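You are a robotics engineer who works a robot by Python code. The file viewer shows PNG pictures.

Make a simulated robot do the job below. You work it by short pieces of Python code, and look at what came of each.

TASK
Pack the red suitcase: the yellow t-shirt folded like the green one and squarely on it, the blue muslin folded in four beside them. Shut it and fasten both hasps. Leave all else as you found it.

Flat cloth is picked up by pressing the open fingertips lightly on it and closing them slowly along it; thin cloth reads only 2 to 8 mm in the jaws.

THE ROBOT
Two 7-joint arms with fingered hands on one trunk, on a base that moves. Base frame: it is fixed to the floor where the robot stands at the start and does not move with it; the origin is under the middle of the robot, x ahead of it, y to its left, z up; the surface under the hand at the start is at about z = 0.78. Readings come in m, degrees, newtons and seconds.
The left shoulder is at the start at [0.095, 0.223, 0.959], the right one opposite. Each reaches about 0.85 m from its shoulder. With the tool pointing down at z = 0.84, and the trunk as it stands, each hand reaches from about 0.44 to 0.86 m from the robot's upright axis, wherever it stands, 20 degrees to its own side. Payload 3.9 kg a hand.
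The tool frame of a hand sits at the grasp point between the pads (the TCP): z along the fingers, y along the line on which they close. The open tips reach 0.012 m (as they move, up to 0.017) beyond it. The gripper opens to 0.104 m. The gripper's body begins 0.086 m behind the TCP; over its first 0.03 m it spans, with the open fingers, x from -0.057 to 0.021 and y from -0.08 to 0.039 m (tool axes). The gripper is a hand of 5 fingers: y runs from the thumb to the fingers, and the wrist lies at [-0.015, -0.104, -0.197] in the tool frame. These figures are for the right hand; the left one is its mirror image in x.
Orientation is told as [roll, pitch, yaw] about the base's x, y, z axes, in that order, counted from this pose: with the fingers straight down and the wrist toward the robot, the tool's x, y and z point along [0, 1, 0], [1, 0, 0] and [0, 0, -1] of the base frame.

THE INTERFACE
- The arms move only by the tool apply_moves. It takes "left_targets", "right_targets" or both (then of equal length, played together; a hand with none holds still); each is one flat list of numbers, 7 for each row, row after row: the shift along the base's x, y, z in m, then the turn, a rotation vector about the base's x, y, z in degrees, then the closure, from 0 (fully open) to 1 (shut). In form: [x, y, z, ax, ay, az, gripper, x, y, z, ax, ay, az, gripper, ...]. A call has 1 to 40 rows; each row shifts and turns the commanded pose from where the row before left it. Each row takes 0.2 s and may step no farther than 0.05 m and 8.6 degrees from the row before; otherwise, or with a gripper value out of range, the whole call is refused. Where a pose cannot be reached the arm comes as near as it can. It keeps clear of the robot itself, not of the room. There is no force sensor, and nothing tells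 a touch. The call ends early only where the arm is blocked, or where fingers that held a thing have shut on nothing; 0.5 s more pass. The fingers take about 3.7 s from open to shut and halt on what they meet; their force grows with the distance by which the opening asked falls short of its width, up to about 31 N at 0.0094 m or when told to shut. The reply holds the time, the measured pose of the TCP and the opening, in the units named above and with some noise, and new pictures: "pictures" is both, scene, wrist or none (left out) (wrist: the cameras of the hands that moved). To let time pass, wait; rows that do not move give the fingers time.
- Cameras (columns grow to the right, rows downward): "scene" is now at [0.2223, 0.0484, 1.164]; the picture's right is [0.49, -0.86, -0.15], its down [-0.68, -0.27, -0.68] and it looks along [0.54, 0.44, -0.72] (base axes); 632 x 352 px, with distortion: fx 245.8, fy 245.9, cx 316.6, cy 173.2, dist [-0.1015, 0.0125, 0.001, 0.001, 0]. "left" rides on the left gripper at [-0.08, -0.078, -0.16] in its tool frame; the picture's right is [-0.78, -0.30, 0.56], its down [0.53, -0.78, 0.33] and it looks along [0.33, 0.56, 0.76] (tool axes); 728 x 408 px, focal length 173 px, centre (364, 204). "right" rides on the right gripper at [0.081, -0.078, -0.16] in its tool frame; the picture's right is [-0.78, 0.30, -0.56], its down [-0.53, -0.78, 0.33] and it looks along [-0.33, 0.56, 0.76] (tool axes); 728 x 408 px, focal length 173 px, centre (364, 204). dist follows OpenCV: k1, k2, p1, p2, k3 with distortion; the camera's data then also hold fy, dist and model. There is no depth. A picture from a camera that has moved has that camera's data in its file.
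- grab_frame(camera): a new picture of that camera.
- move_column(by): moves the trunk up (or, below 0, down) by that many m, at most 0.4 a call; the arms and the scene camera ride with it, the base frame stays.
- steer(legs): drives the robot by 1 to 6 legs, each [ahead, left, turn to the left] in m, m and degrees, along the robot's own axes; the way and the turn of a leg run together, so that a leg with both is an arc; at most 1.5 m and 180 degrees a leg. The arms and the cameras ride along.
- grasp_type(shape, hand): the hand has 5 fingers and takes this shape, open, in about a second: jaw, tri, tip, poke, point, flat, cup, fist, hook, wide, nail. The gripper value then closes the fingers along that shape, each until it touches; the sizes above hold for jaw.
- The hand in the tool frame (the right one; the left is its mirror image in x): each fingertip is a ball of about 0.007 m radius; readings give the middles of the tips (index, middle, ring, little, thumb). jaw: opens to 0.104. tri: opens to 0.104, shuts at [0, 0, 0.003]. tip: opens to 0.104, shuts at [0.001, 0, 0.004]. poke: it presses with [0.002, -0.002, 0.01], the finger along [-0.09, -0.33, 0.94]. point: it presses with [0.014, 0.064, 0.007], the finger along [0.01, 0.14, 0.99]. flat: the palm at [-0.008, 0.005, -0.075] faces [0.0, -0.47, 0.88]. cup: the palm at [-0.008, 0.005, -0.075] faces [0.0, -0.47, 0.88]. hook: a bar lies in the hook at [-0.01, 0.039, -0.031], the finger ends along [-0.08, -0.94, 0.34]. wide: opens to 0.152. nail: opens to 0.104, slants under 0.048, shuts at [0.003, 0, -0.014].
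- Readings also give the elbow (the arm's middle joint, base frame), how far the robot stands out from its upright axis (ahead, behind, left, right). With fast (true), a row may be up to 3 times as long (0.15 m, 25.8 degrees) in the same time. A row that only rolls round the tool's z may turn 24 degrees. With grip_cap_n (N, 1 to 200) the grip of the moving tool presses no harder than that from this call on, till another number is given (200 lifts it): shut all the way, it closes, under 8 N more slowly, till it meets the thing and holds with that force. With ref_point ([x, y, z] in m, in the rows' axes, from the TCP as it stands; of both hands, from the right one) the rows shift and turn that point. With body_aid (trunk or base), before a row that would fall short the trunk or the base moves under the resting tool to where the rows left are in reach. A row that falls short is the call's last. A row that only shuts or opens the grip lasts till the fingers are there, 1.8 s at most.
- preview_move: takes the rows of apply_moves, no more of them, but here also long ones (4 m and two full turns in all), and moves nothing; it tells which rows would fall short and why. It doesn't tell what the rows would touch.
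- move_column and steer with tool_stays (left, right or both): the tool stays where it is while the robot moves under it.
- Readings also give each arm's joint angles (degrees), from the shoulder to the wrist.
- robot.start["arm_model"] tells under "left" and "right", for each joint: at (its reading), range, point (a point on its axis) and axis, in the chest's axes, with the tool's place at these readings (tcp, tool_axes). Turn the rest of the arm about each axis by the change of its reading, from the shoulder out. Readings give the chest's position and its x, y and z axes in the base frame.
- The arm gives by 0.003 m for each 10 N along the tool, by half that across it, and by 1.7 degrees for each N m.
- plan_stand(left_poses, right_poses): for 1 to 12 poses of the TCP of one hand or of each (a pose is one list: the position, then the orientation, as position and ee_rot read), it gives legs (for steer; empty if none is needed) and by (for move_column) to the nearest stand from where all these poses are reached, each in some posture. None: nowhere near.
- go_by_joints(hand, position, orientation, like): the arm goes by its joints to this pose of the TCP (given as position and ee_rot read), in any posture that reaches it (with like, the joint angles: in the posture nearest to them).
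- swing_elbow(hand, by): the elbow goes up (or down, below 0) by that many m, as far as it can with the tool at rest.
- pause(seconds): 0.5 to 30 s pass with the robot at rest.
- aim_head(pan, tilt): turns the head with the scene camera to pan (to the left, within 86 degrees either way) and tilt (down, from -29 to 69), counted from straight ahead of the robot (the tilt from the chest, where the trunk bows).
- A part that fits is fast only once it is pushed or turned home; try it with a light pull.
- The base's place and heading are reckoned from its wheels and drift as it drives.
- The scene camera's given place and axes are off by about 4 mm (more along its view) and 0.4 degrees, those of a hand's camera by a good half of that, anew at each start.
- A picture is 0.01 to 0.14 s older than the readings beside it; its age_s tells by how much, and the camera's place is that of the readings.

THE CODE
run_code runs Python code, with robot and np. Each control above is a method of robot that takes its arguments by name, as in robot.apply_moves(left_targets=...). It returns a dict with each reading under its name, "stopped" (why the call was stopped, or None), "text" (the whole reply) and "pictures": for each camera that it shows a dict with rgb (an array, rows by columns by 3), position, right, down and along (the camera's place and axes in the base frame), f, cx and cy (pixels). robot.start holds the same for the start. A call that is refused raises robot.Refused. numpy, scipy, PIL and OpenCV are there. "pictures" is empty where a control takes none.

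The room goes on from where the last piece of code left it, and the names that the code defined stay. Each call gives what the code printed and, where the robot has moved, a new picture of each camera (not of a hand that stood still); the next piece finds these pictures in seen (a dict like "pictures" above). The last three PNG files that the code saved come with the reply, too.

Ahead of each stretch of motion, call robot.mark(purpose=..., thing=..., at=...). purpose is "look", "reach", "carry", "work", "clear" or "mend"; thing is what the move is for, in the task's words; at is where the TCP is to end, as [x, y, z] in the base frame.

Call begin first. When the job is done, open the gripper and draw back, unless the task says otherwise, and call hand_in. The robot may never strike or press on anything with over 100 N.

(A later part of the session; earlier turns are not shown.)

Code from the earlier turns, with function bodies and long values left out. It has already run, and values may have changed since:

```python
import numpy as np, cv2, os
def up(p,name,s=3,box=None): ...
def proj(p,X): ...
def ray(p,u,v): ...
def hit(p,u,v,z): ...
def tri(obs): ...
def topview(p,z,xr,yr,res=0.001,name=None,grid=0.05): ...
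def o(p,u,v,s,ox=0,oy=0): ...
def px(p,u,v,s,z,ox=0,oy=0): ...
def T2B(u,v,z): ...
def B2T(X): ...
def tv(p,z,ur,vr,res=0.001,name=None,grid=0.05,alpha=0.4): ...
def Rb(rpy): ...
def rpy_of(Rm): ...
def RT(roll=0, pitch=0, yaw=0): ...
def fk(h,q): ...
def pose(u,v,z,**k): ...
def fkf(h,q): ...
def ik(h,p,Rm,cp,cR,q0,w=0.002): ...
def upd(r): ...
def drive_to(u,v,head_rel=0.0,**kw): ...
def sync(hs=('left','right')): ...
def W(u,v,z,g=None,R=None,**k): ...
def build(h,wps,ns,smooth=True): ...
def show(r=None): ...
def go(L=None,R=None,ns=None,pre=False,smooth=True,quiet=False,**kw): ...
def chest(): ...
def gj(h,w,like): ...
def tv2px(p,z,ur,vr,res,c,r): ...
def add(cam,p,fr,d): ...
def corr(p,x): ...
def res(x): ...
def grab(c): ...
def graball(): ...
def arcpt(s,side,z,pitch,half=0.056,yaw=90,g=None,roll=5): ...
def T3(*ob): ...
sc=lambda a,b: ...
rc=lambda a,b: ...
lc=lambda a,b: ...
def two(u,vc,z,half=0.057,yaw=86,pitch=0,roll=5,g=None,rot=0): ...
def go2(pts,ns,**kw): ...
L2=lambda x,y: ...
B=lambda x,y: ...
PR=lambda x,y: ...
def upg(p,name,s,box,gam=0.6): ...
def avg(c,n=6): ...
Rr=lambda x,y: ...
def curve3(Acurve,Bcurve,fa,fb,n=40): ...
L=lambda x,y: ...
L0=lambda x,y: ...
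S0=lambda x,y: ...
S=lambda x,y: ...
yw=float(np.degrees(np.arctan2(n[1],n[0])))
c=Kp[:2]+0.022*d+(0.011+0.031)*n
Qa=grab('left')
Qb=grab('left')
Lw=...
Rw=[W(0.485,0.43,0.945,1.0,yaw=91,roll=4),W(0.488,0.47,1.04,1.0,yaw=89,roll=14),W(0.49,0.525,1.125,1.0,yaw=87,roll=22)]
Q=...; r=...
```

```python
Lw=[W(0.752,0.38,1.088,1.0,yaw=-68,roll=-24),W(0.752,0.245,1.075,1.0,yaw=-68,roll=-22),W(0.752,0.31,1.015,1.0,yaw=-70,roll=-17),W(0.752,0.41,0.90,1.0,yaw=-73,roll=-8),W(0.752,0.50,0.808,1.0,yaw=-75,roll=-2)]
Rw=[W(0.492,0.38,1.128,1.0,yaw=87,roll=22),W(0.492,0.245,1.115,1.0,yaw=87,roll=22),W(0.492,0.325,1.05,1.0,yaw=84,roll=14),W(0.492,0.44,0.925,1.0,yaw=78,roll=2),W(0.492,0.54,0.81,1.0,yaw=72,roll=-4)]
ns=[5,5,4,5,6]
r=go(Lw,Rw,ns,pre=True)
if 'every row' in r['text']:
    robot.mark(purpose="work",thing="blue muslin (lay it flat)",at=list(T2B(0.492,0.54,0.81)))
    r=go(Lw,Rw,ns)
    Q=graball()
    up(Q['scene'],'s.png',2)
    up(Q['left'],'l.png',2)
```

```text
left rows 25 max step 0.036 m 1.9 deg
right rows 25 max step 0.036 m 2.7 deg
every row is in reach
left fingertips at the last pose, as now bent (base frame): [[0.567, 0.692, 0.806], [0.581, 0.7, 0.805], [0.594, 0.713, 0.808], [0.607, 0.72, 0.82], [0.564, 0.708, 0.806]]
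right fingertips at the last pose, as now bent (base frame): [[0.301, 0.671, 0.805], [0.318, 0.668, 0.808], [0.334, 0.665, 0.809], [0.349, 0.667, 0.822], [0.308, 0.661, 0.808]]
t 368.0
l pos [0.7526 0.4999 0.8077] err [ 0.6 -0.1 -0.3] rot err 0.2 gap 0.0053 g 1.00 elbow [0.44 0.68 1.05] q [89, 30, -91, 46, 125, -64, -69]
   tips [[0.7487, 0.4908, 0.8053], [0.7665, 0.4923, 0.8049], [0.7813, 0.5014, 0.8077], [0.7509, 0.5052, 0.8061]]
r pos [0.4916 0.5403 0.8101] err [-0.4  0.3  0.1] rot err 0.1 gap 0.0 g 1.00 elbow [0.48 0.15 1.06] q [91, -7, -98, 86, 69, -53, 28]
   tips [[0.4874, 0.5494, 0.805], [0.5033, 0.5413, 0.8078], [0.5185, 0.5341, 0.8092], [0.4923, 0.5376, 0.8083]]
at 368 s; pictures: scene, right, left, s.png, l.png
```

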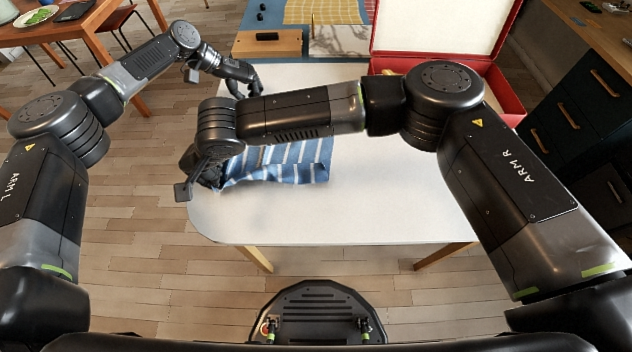

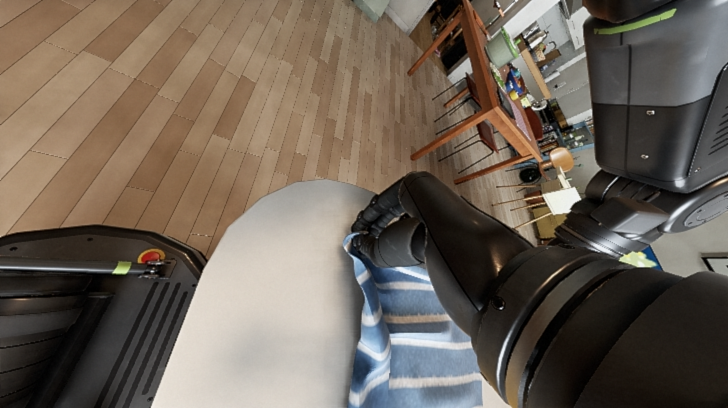

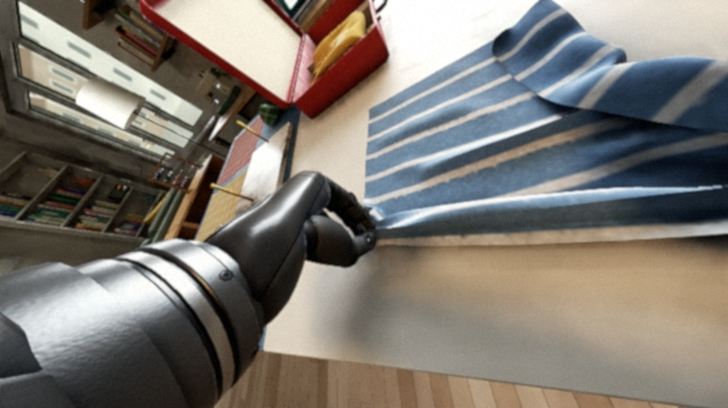

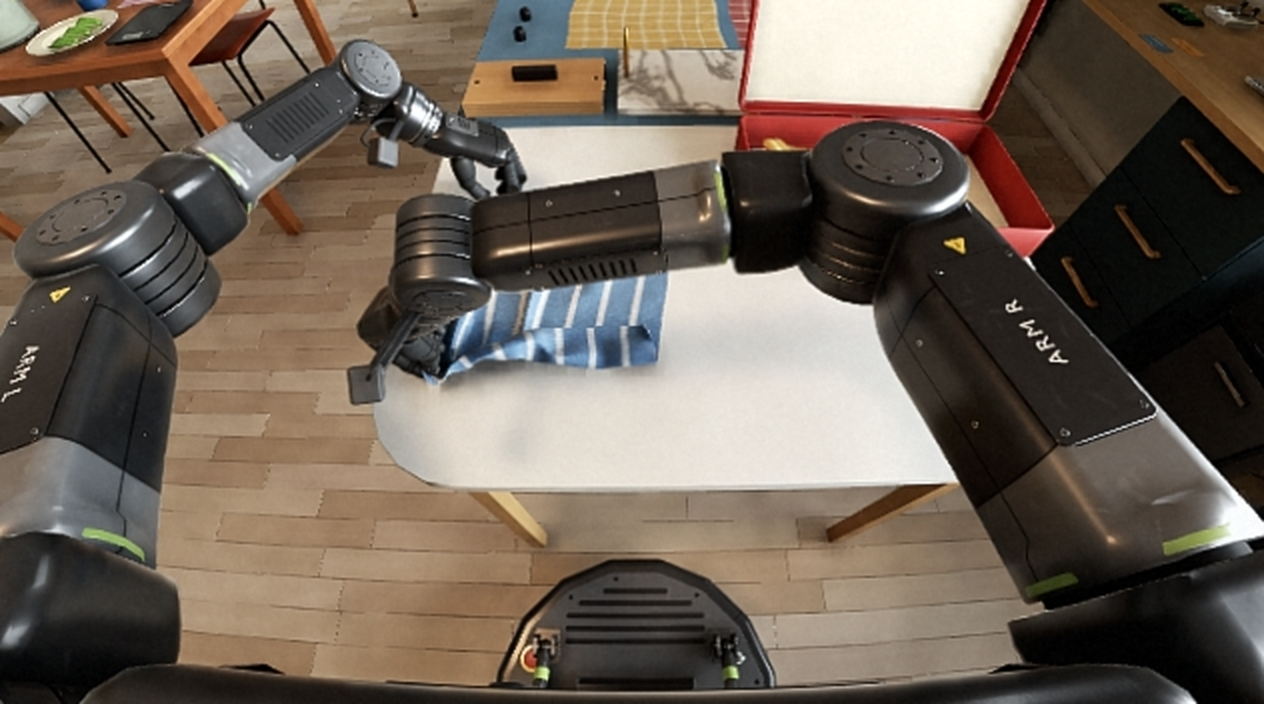

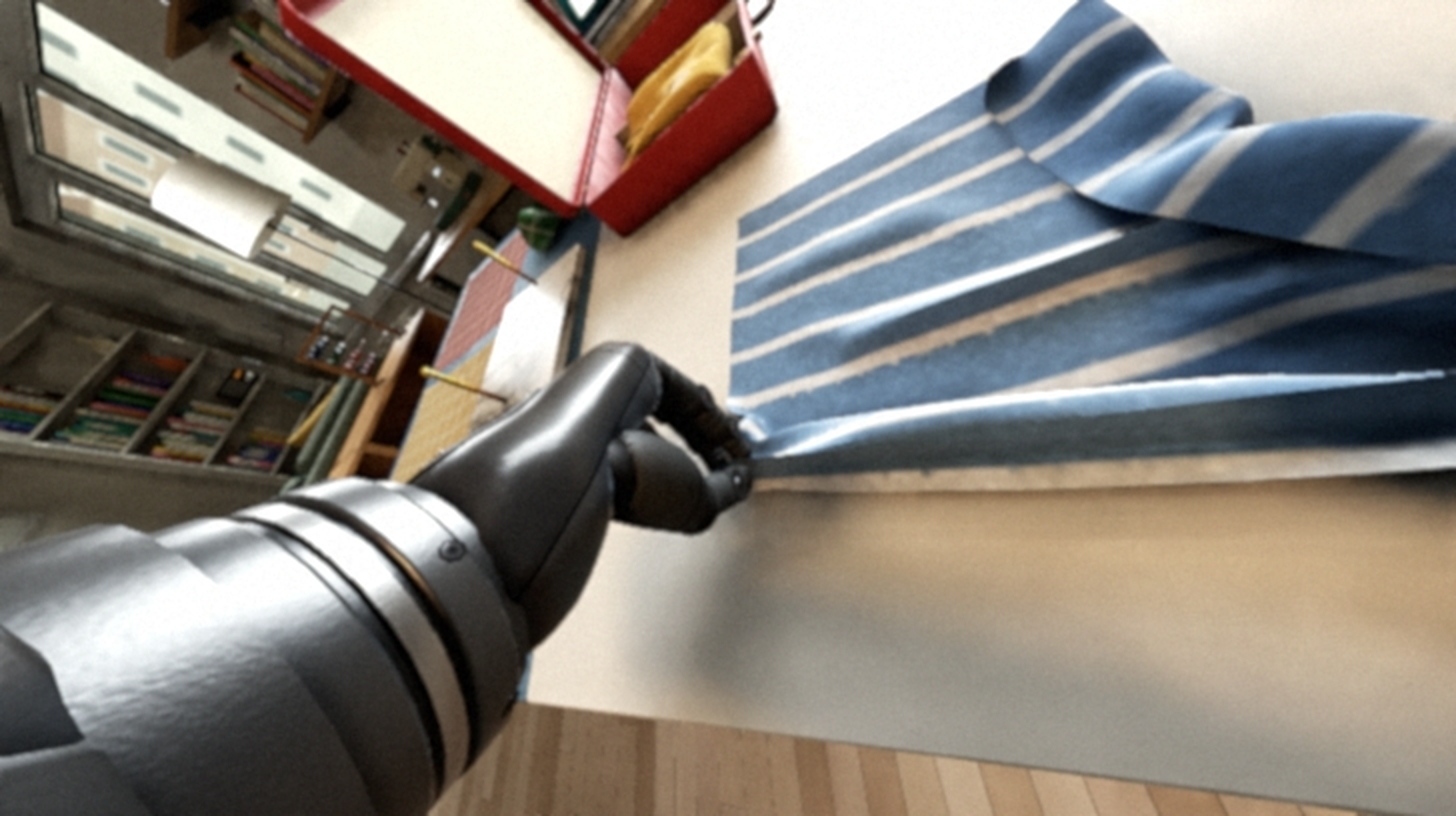

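```python
Rw=[W(0.492,0.54,0.812,0.75,yaw=72,roll=-2),W(0.495,0.52,0.86,0.75,yaw=76,roll=0),W(0.55,0.36,0.88,0.7,yaw=86,roll=2),W(0.60,0.25,0.875,0.65,yaw=88,roll=2)]
robot.mark(purpose="reach",thing="blue muslin (turned-over edge)",at=list(T2B(0.60,0.25,0.875)))
r=go(None,Rw,[4,3,5,4])
Q=graball()
up(Q['scene'],'s.png',5,(190,80,390,220))
up(Q['right'],'r.png',4,(180,60,440,300))
```

```text
t 371.9
l pos [0.7526 0.4995 0.8077] err [ 0.6 -0.5 -0.3] rot err 0.3 gap 0.0053 g 1.00 elbow [0.44 0.68 1.05] q [89, 30, -91, 46, 125, -64, -69]
   tips [[0.7488, 0.4904, 0.8053], [0.7666, 0.4919, 0.8049], [0.7814, 0.501, 0.8077], [0.751, 0.5048, 0.8061]]
r pos [0.5999 0.2498 0.8752] err [-0.1 -0.2  0.2] rot err 0.5 gap 0.0345 g 0.65 elbow [ 0.42 -0.1   1.04] q [85, 38, -76, 95, 103, -64, -36]
   tips [[0.5948, 0.2751, 0.8719], [0.6114, 0.2746, 0.8726], [0.6276, 0.2736, 0.8757], [0.5989, 0.224, 0.8717]]
at 372 s; pictures: scene, right, s.png, r.png
```

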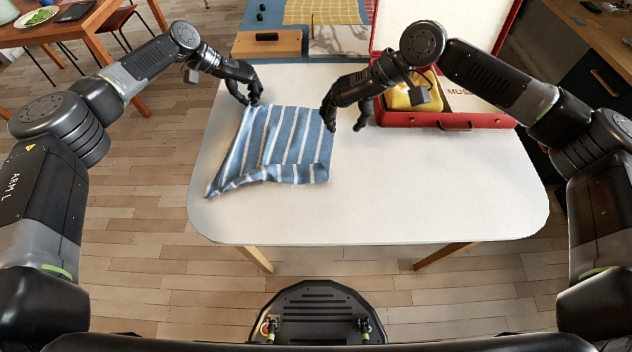

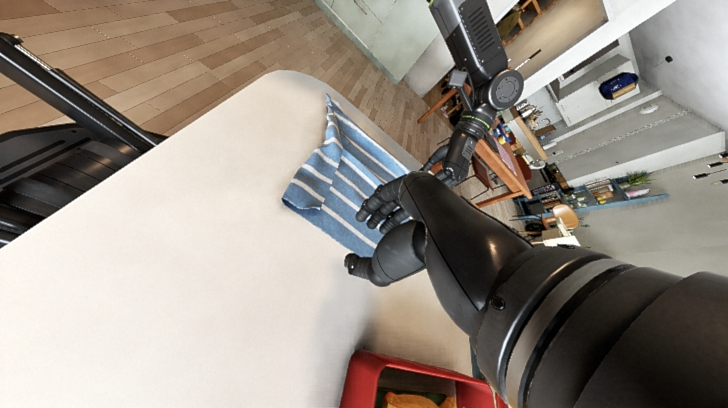

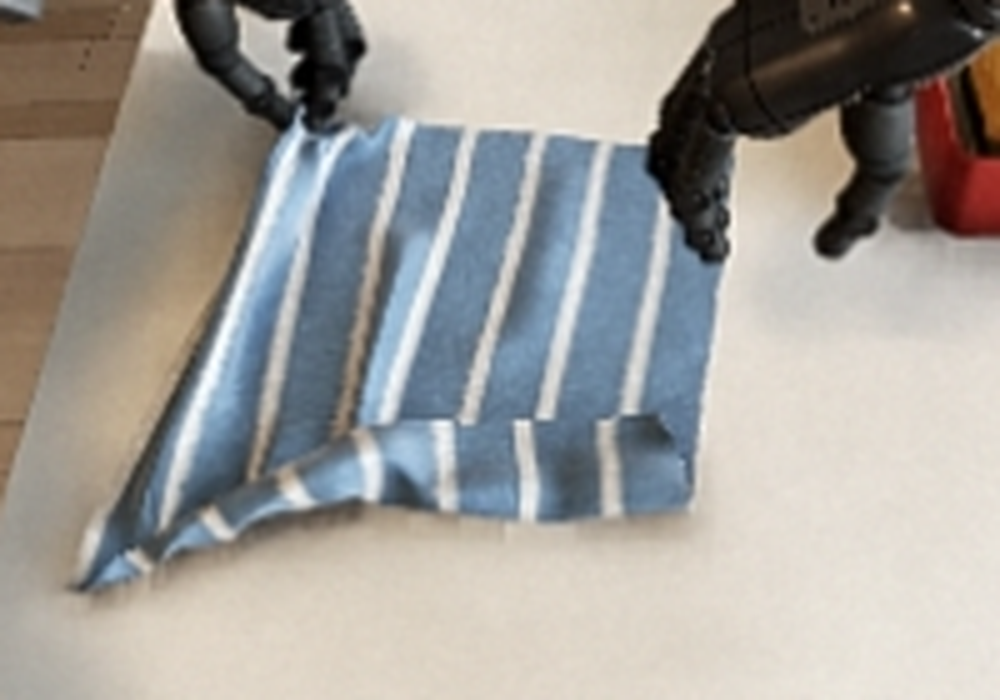

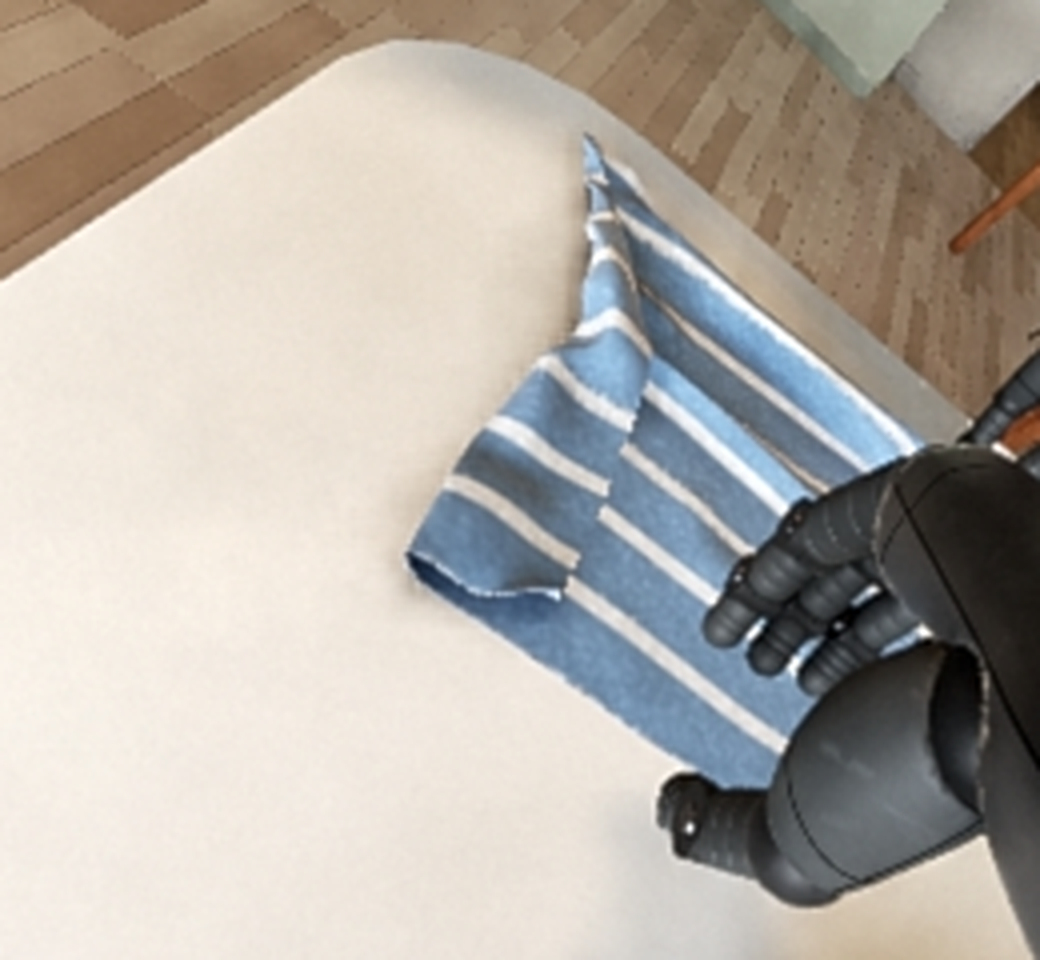

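```python
Rr=lambda x,y:o(Q['right'],x,y,4,180,60)
S=lambda x,y:o(Q['scene'],x,y,5,190,80)
for nm,s,r_ in [('B2a',(660,415),(560,600)),('B2b',(688,465),(478,592)),('B2c',(675,435),(520,596)),('stripe end',(606,420),(578,560)),('fold R',(695,510),(405,558)),('N',(75,588),(586,132)),('s2 end',(522,422),(608,490)),('s4',(362,430),(650,355))]:
    print(nm,T3(S(*s),Rr(*r_)))
tv(Q['scene'],0.783,(0.42,0.82),(0.18,0.62),0.0005,'tv.png',0.05)
up(Q['right'],'r.png',14,(270,170,340,225))
```

```text
B2a (array([0.563, 0.3  , 0.79 ]), [1.0, 1.7])
B2b (array([0.536, 0.287, 0.789]), [1.0, 1.8])
B2c (array([0.55 , 0.292, 0.793]), [0.7, 1.2])
stripe end (array([0.565, 0.325, 0.782]), [0.7, 1.1])
fold R (array([0.51 , 0.284, 0.792]), [0.9, 1.6])
N (array([0.467, 0.562, 0.791]), [0.1, 0.1])
s2 end (array([0.564, 0.366, 0.781]), [0.6, 0.8])
s4 (array([0.551, 0.441, 0.794]), [0.7, 0.9])
at 372 s; pictures: tv.png, r.png
```

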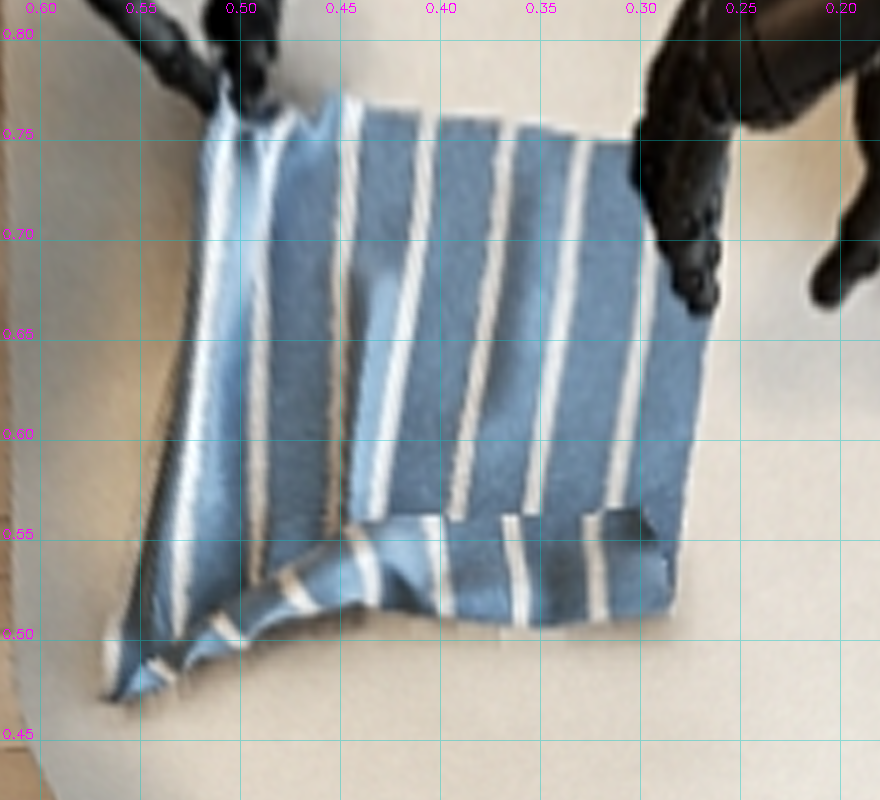

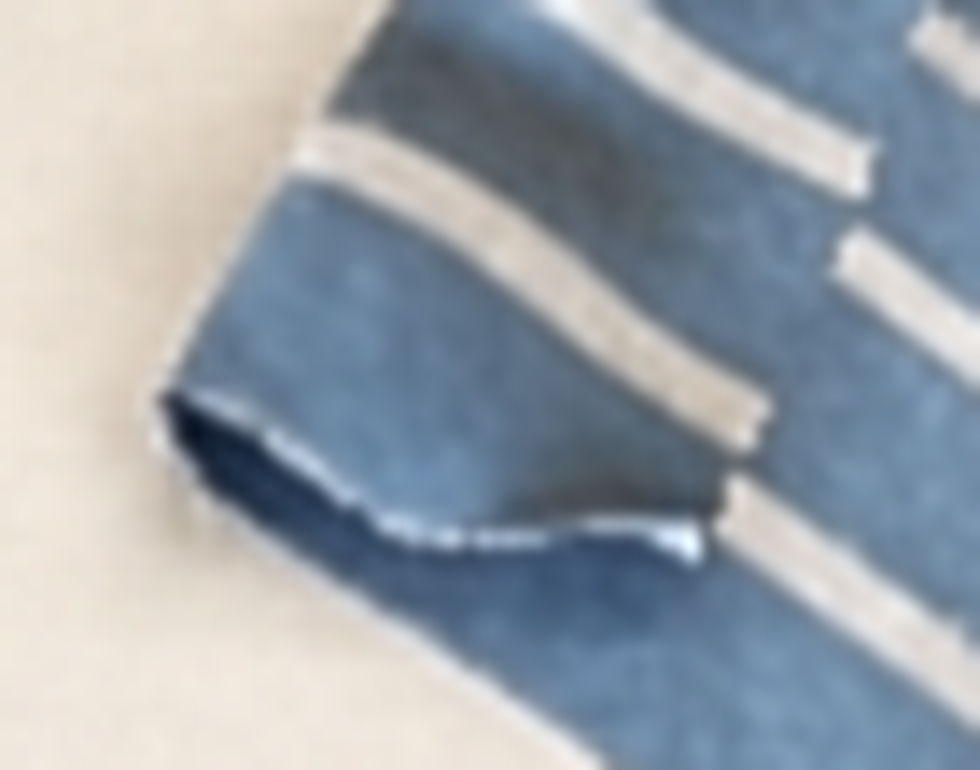

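```python
robot.mark(purpose="work",thing="blue muslin (brush the edge out)",at=list(T2B(0.435,0.375,0.797)))
kr=dict(yaw=84,roll=1)
r=go(None,[W(0.603,0.32,0.84,0.35,yaw=86,roll=1),W(0.595,0.352,0.803,0.15,**kr)],[4,4])
zt=np.mean([B2T(ST_)[2] for ST_ in []]) if False else None
```

```text
t 374.6
l pos [0.7527 0.4999 0.8076] err [ 0.7 -0.1 -0.4] rot err 0.3 gap 0.0053 g 1.00 elbow [0.44 0.68 1.05] q [89, 30, -91, 46, 125, -64, -69]
   tips [[0.7488, 0.4908, 0.8052], [0.7666, 0.4923, 0.8048], [0.7814, 0.5014, 0.8076], [0.751, 0.5052, 0.806]]
r pos [0.5947 0.3526 0.8028] err [-0.3  0.6 -0.2] rot err 0.3 gap 0.0904 g 0.15 elbow [ 0.45 -0.02  1.01] q [82, 23, -84, 89, 90, -54, -23]
   tips [[0.5935, 0.405, 0.7996], [0.6101, 0.403, 0.7994], [0.6269, 0.401, 0.8035], [0.5893, 0.3012, 0.7988]]
at 375 s; pictures: scene, right
```

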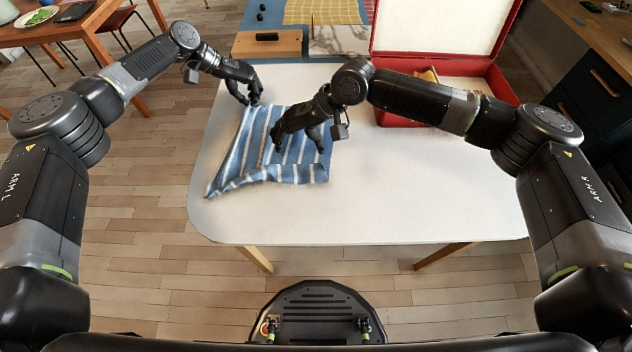

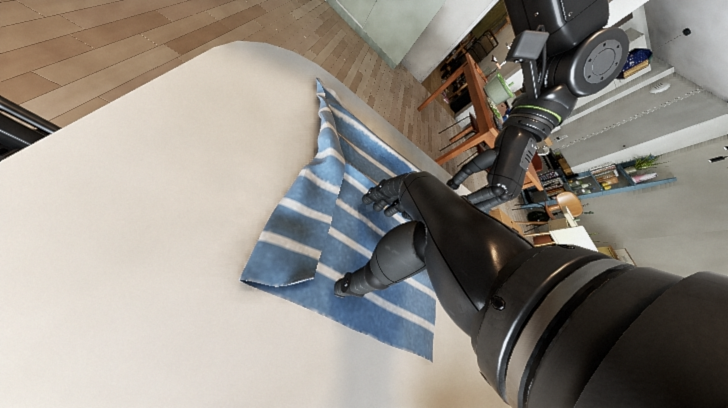

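```python
r=go(None,[W(0.585,0.351,0.796,0.15,**kr),W(0.51,0.355,0.796,0.15,yaw=87,roll=1),W(0.435,0.362,0.796,0.15,yaw=90,roll=1),W(0.43,0.35,0.85,0.3,yaw=92,roll=3)],[1,5,5,3],quiet=True)
Q=graball()
tv(Q['scene'],0.783,(0.38,0.82),(0.18,0.62),0.0005,'tv.png',0.05)
up(Q['left'],'l.png',2)
```

```text
at 378 s; pictures: scene, right, tv.png, l.png
```

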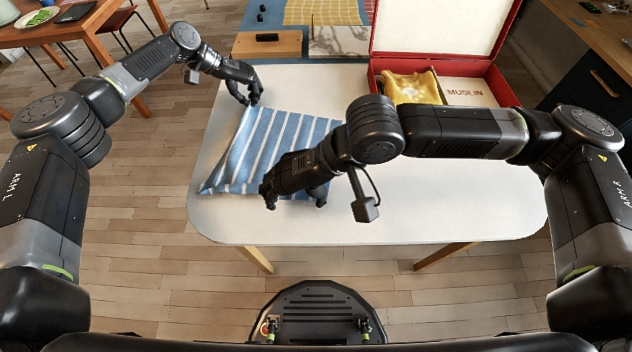

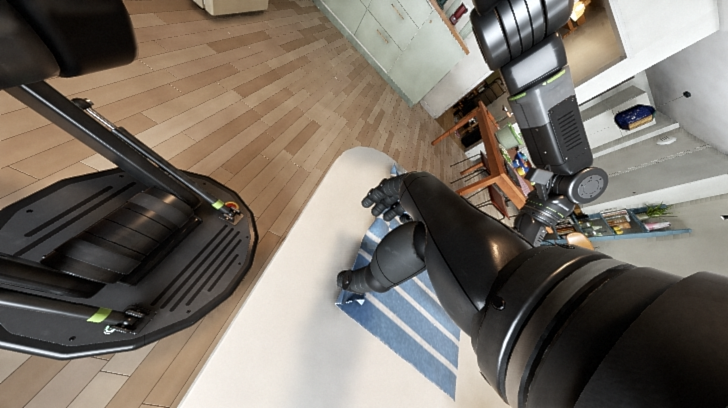

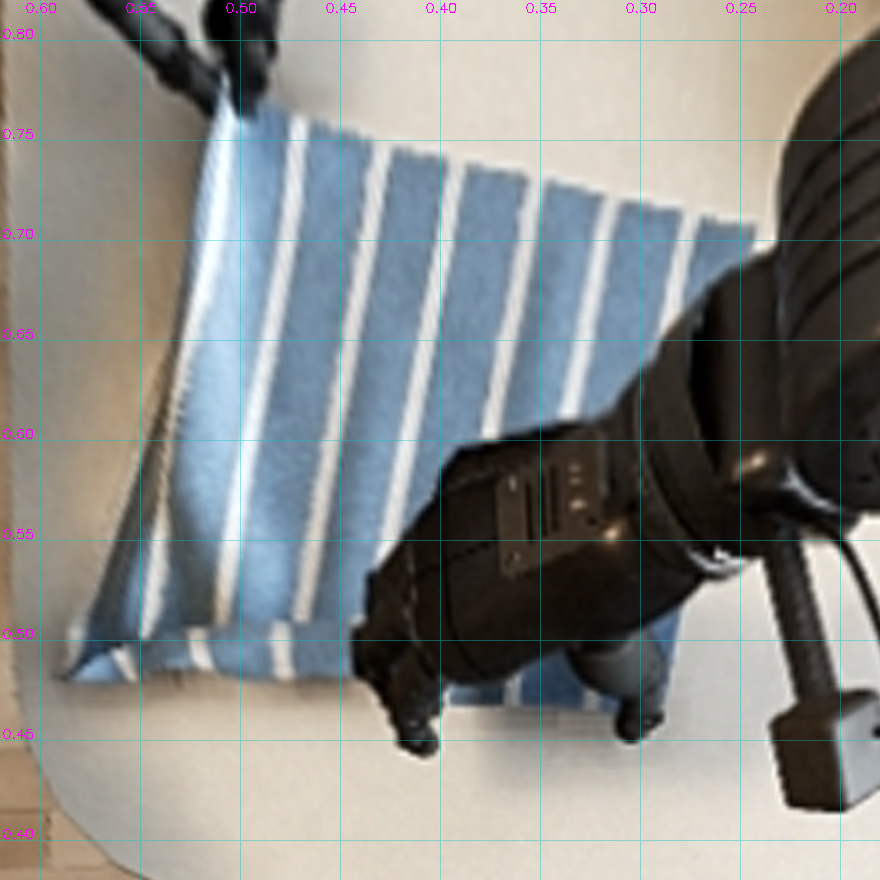

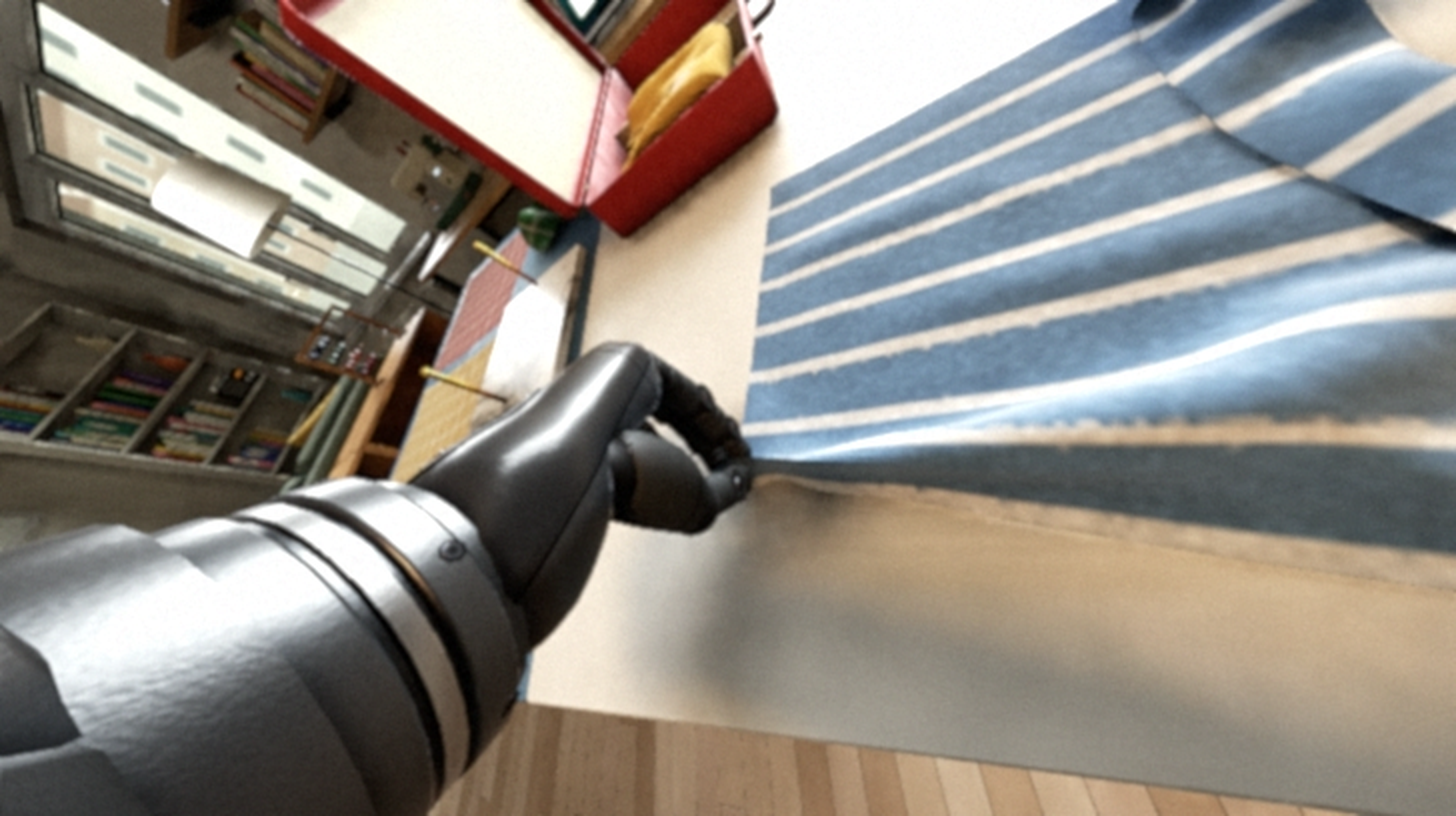

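```python
robot.mark(purpose="reach",thing="blue muslin near corners",at=list(T2B(0.50,0.30,0.85)))
Lw=[W(0.754,0.507,0.803,0.85,yaw=-75,roll=-2),W(0.756,0.52,0.805,0.62,yaw=-75,roll=-2),W(0.745,0.535,0.865,0.65,yaw=-77,roll=-4),W(0.60,0.57,0.875,0.68,yaw=-86,roll=-4),W(0.51,0.575,0.86,0.7,yaw=-92,roll=-4)]
Rw=[W(0.435,0.34,0.855,0.35,yaw=92,roll=3),W(0.445,0.325,0.86,0.45,yaw=91,roll=3),W(0.46,0.30,0.862,0.55,yaw=90,roll=3),W(0.49,0.27,0.862,0.65,yaw=88,roll=3),W(0.505,0.26,0.86,0.7,yaw=86,roll=3)]
ns=[2,3,3,4,3]
r=go(Lw,Rw,ns,pre=True)
if 'every row' in r['text']:
    r=go(Lw,Rw,ns)
    Q=graball()
    tv(Q['scene'],0.783,(0.38,0.82),(0.18,0.64),0.0005,'tv.png',0.05)
    up(Q['left'],'l.png',6,(310,130,470,310))
    up(Q['right'],'r.png',6,(260,110,420,290))
```

```text
left rows 15 max step 0.047 m 2.3 deg
right rows 15 max step 0.012 m 0.7 deg
every row is in reach
left fingertips at the last pose, as now bent (base frame): [[0.31, 0.692, 0.858], [0.327, 0.695, 0.857], [0.342, 0.703, 0.861], [0.357, 0.706, 0.873], [0.312, 0.707, 0.858]]
right fingertips at the last pose, as now bent (base frame): [[0.387, 0.443, 0.858], [0.404, 0.445, 0.858], [0.419, 0.449, 0.862], [0.434, 0.454, 0.876], [0.414, 0.356, 0.854]]
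t 381.3
l pos [0.5102 0.5751 0.8605] err [0.2 0.1 0.5] rot err 0.3 gap 0.0328 g 0.70 elbow [0.26 0.84 1.08] q [90, 73, -89, 107, 124, -66, -68]
   tips [[0.5037, 0.5522, 0.8576], [0.5202, 0.552, 0.8577], [0.5374, 0.5513, 0.8621], [0.5111, 0.5979, 0.8558]]
r pos [0.5049 0.2596 0.86  ] err [-0.1 -0.4  0. ] rot err 0.3 gap 0.0316 g 0.70 elbow [ 0.39 -0.13  1.03] q [83, 46, -81, 117, 94, -56, -19]
   tips [[0.5006, 0.2829, 0.8574], [0.5174, 0.2821, 0.8571], [0.5333, 0.2805, 0.8607], [0.505, 0.237, 0.8553]]
at 381 s; pictures: scene, right, left, tv.png, l.png, r.png
```

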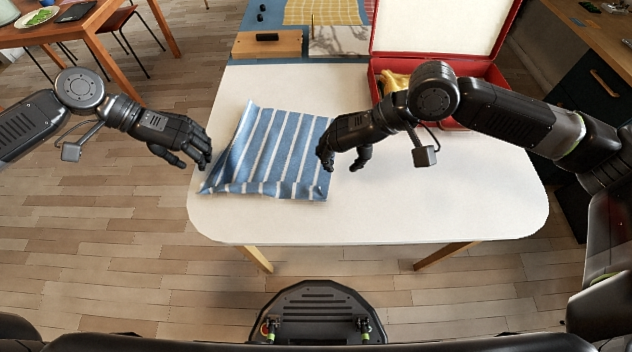

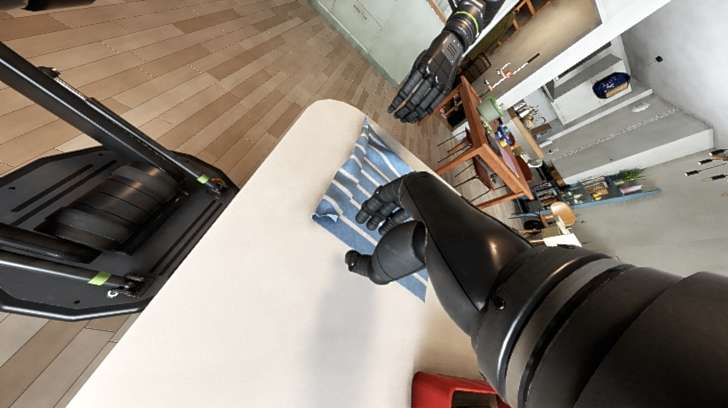

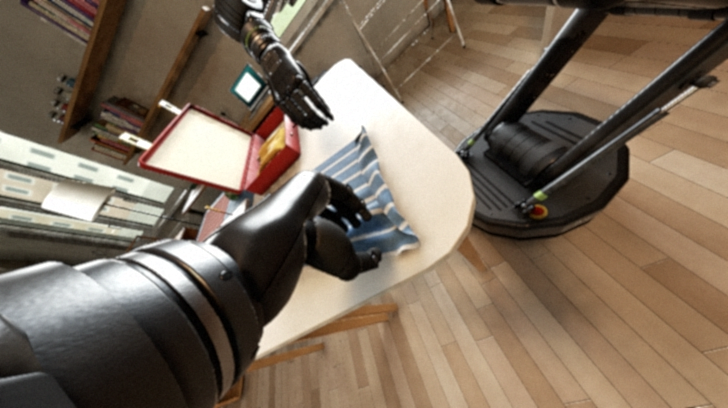

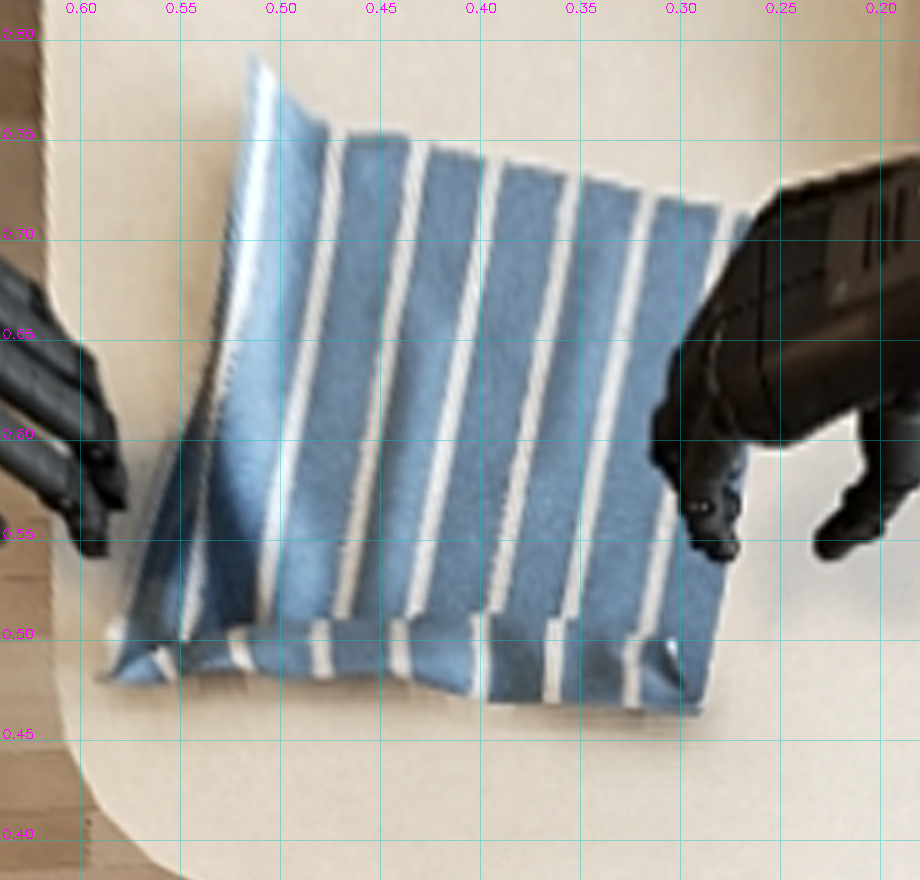

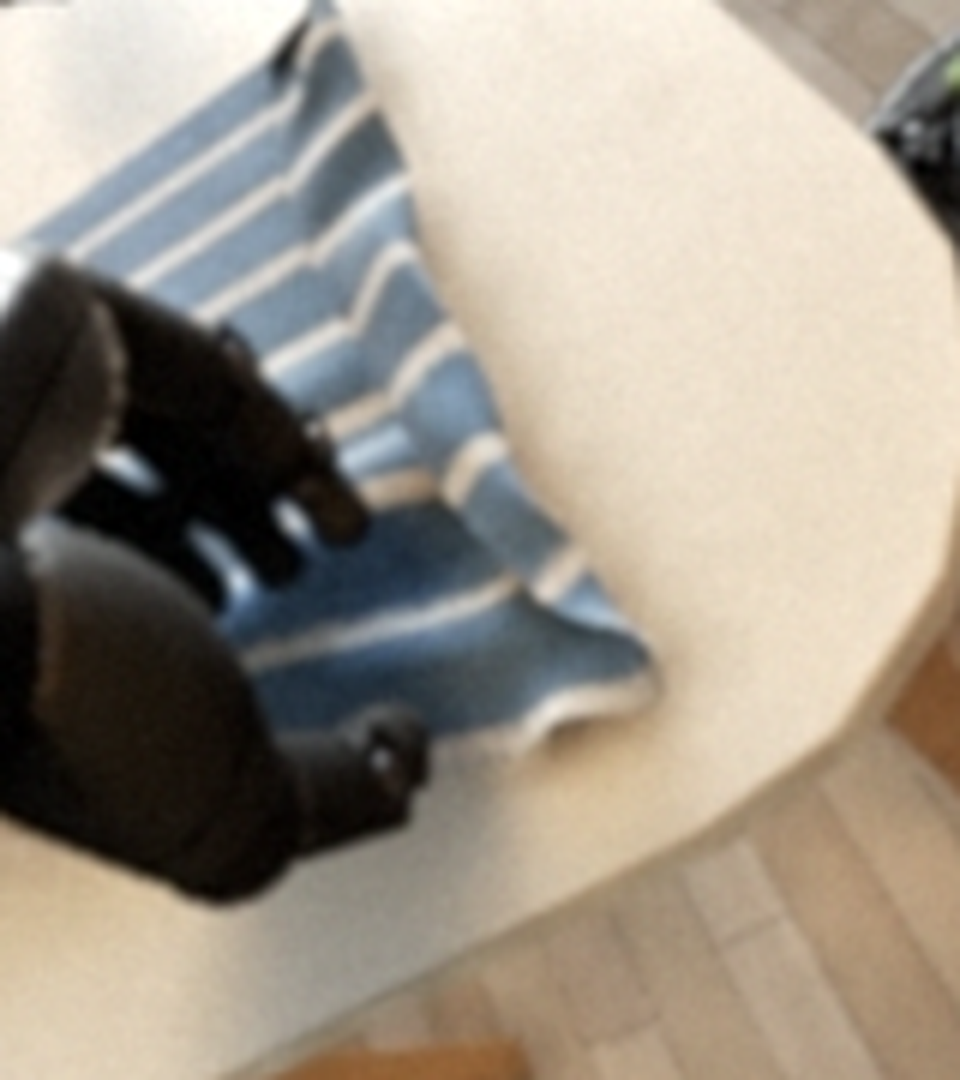

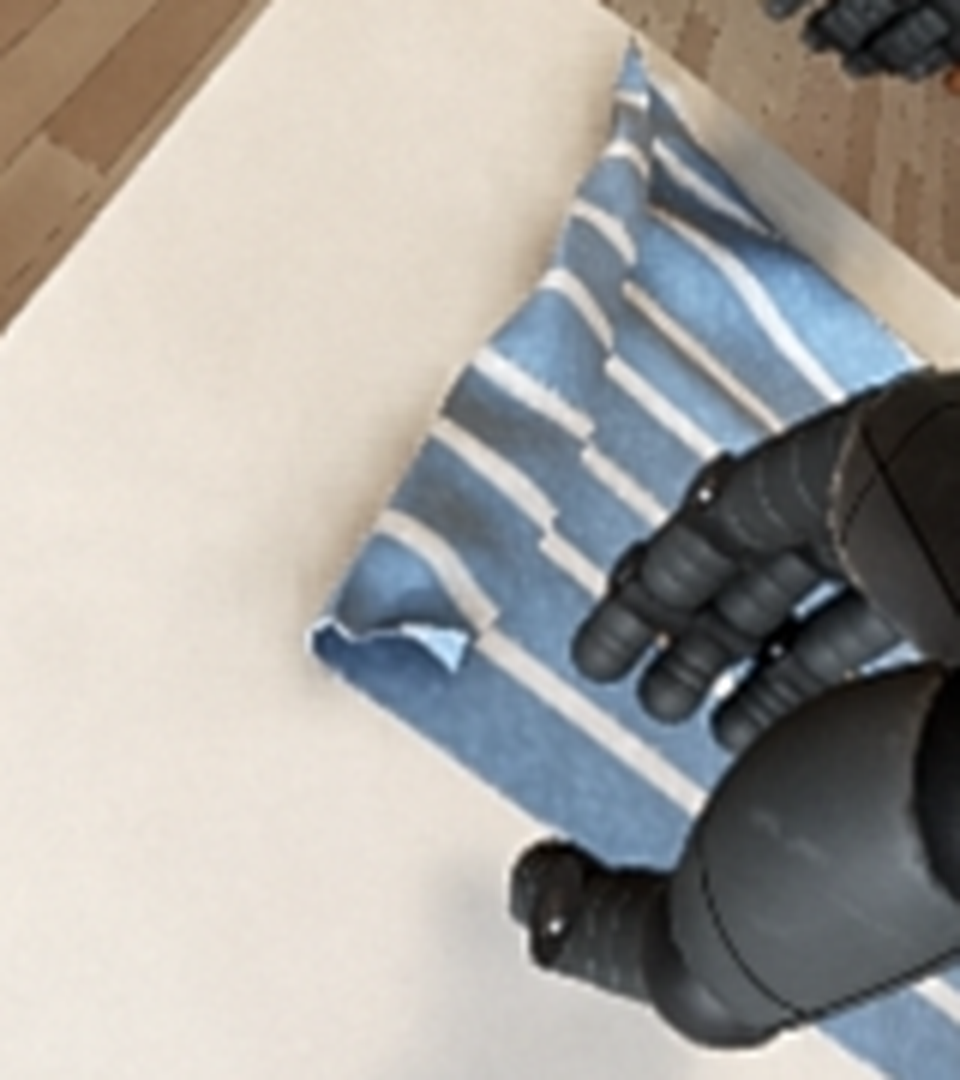

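```python
L=lambda x,y:o(Q['left'],x,y,6,310,130)
Rr=lambda x,y:o(Q['right'],x,y,6,260,110)
up(Q['scene'],'s.png',12,(290,165,345,210)); up(Q['scene'],'s2.png',12,(190,160,245,205))
up(Q['right'],'r.png',18,(305,185,350,230))
QF=Q
```

```text
at 381 s; pictures: s.png, s2.png, r.png
```

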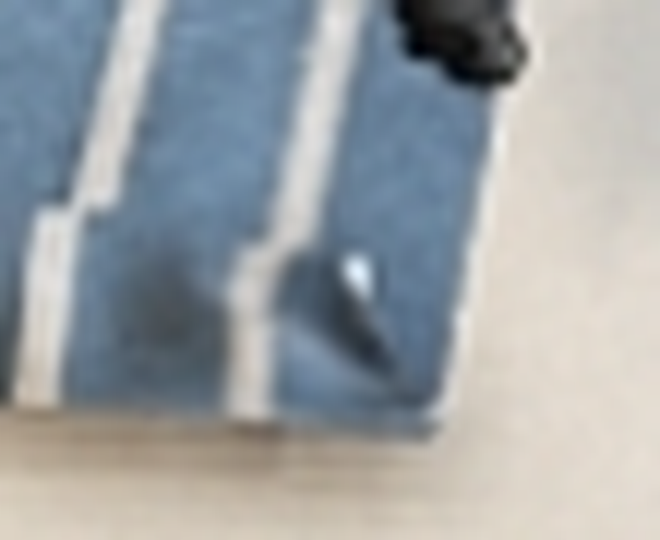

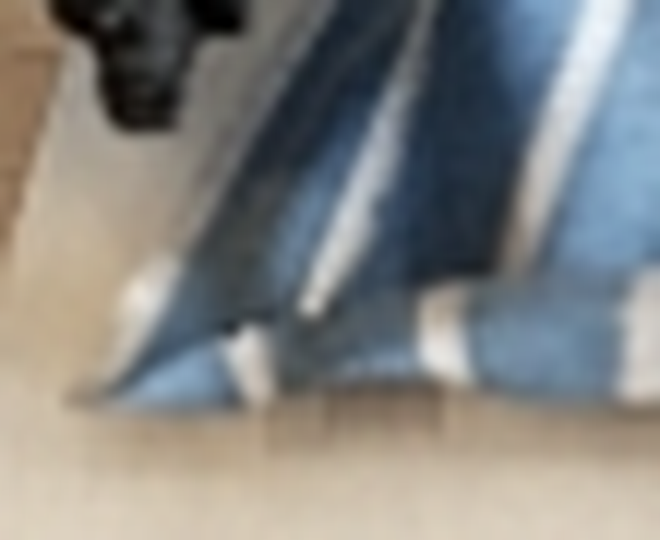

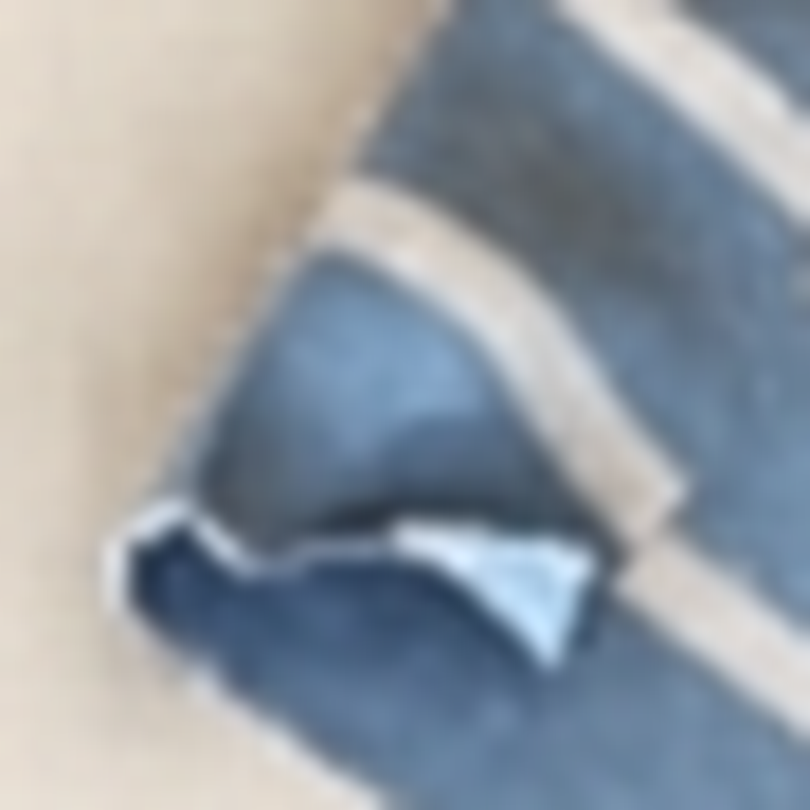

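```python
S1=lambda x,y:o(Q['scene'],x,y,12,290,165)
S2=lambda x,y:o(Q['scene'],x,y,12,190,160)
Rz=lambda x,y:o(Q['right'],x,y,18,305,185)
print('tab far top',T3(S1(345,255),Rz(595,548)))
print('tab tip',T3(S1(365,270),Rz(552,665)), T3(S1(365,270),Rz(552,665),L(278,72)))
print('tab near top',T3(S1(368,310),Rz(400,535)))
print('tab base',T3(S1(400,385),Rz(250,568)))
print('fold end',T3(S1(438,425),Rz(130,530)))
print('stripe end',T3(S1(255,248),Rz(655,515)))
print('stripe crest',T3(S1(250,340),Rz(490,300)))
print('N tip',T3(S2(68,400),L(660,690),Rr(635,36)))
print('N arch',T3(S2(140,285),L(560,710)))
print('N stripe1 end',T3(S2(240,330),L(540,595),Rr(645,100)))
for nm,pt in [('F',(337,119)),('Kridge',(250,100))]:
    print(nm,B2T(hit(Q['scene'],*pt,0.783)))
```

```text
tab far top (array([0.494, 0.307, 0.798]), [0.4, 0.6])
tab tip (array([0.499, 0.303, 0.784]), [0.4, 0.7]) (array([0.497, 0.303, 0.784]), [0.1, 1.1, 0.6])
tab near top (array([0.481, 0.302, 0.796]), [0.7, 1.0])
tab base (array([0.471, 0.296, 0.788]), [0.1, 0.1])
fold end (array([0.46 , 0.29 , 0.797]), [0.3, 0.4])
stripe end (array([0.505, 0.324, 0.779]), [0.2, 0.3])
stripe crest (array([0.478, 0.325, 0.795]), [0.6, 0.9])
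N tip (array([0.478, 0.59 , 0.79 ]), [0.8, 0.7, 0.5])
N arch (array([0.503, 0.582, 0.787]), [0.3, 0.6])
N stripe1 end (array([0.492, 0.557, 0.792]), [0.3, 0.7, 0.3])
F [0.7092734  0.25518193 0.783     ]
Kridge [0.78626182 0.50865856 0.783     ]
at 381 s; pictures: none, as the robot has not moved
```

```python
kl=dict(yaw=-76,roll=-1); kr=dict(yaw=84,roll=1)
r=go([W(0.492,0.577,0.83,0.64,yaw=-82,roll=-2),W(0.488,0.577,0.792,0.64,**kl)],[W(0.492,0.302,0.835,0.68,**kr),W(0.488,0.308,0.7965,0.68,**kr)],[3,3],quiet=True)
r=go([W(0.488,0.575,0.791,0.82,**kl),W(0.488,0.574,0.791,1.0,yaw=-76,roll=-2),W(0.488,0.574,0.791,1.0,yaw=-76,roll=-2)],[W(0.488,0.308,0.796,0.85,**kr),W(0.488,0.308,0.7955,1.0,**kr),W(0.488,0.308,0.7955,1.0,**kr)],[7,5,3],grip_cap_n=5)
robot.mark(purpose="work",thing="blue muslin (fold in half)",at=list(T2B(0.70,0.24,0.80)))
r=go([W(0.49,0.572,0.825,1.0,yaw=-76,roll=-2)],[W(0.484,0.308,0.83,1.0,**kr)],[4])
Q=graball()
up(Q['left'],'l.png',6,(310,130,470,310))
up(Q['right'],'r.png',6,(260,130,420,310))
```

```text
t 386.8
l pos [0.4879 0.5732 0.7923] err [-0.1 -0.8  1.3] rot err 0.4 gap 0.0103 g 1.00 elbow [0.23 0.85 1.07] q [83, 78, -94, 115, 111, -48, -54]
   tips [[0.4851, 0.5601, 0.7888], [0.501, 0.5638, 0.7899], [0.5175, 0.5713, 0.7919], [0.4845, 0.5808, 0.7894]]
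r pos [0.4877 0.3076 0.7953] err [-0.3 -0.4 -0.2] rot err 0.1 gap 0.0107 g 1.00 elbow [ 0.42 -0.1   1.01] q [79, 37, -88, 116, 77, -50, -6]
   tips [[0.4824, 0.3168, 0.7929], [0.5005, 0.3185, 0.7928], [0.5165, 0.3128, 0.7951], [0.4859, 0.3005, 0.7938]]
t 388.1
l pos [0.4894 0.5727 0.8253] err [-0.6  0.7  0.3] rot err 0.4 gap 0.0079 g 1.00 elbow [0.23 0.85 1.07] q [85, 79, -91, 117, 112, -52, -51]
   tips [[0.4859, 0.5613, 0.8236], [0.5021, 0.566, 0.8217], [0.5184, 0.5728, 0.8251], [0.4874, 0.5787, 0.8237]]
r pos [0.4837 0.308  0.8301] err [-0.3  0.   0.1] rot err 0.1 gap 0.0048 g 1.00 elbow [ 0.42 -0.1   1.02] q [82, 38, -85, 119, 80, -54, -4]
   tips [[0.4795, 0.3167, 0.8261], [0.4949, 0.316, 0.8267], [0.5113, 0.3105, 0.8299], [0.4832, 0.3018, 0.828]]
at 388 s; pictures: scene, right, left, l.png, r.png
```

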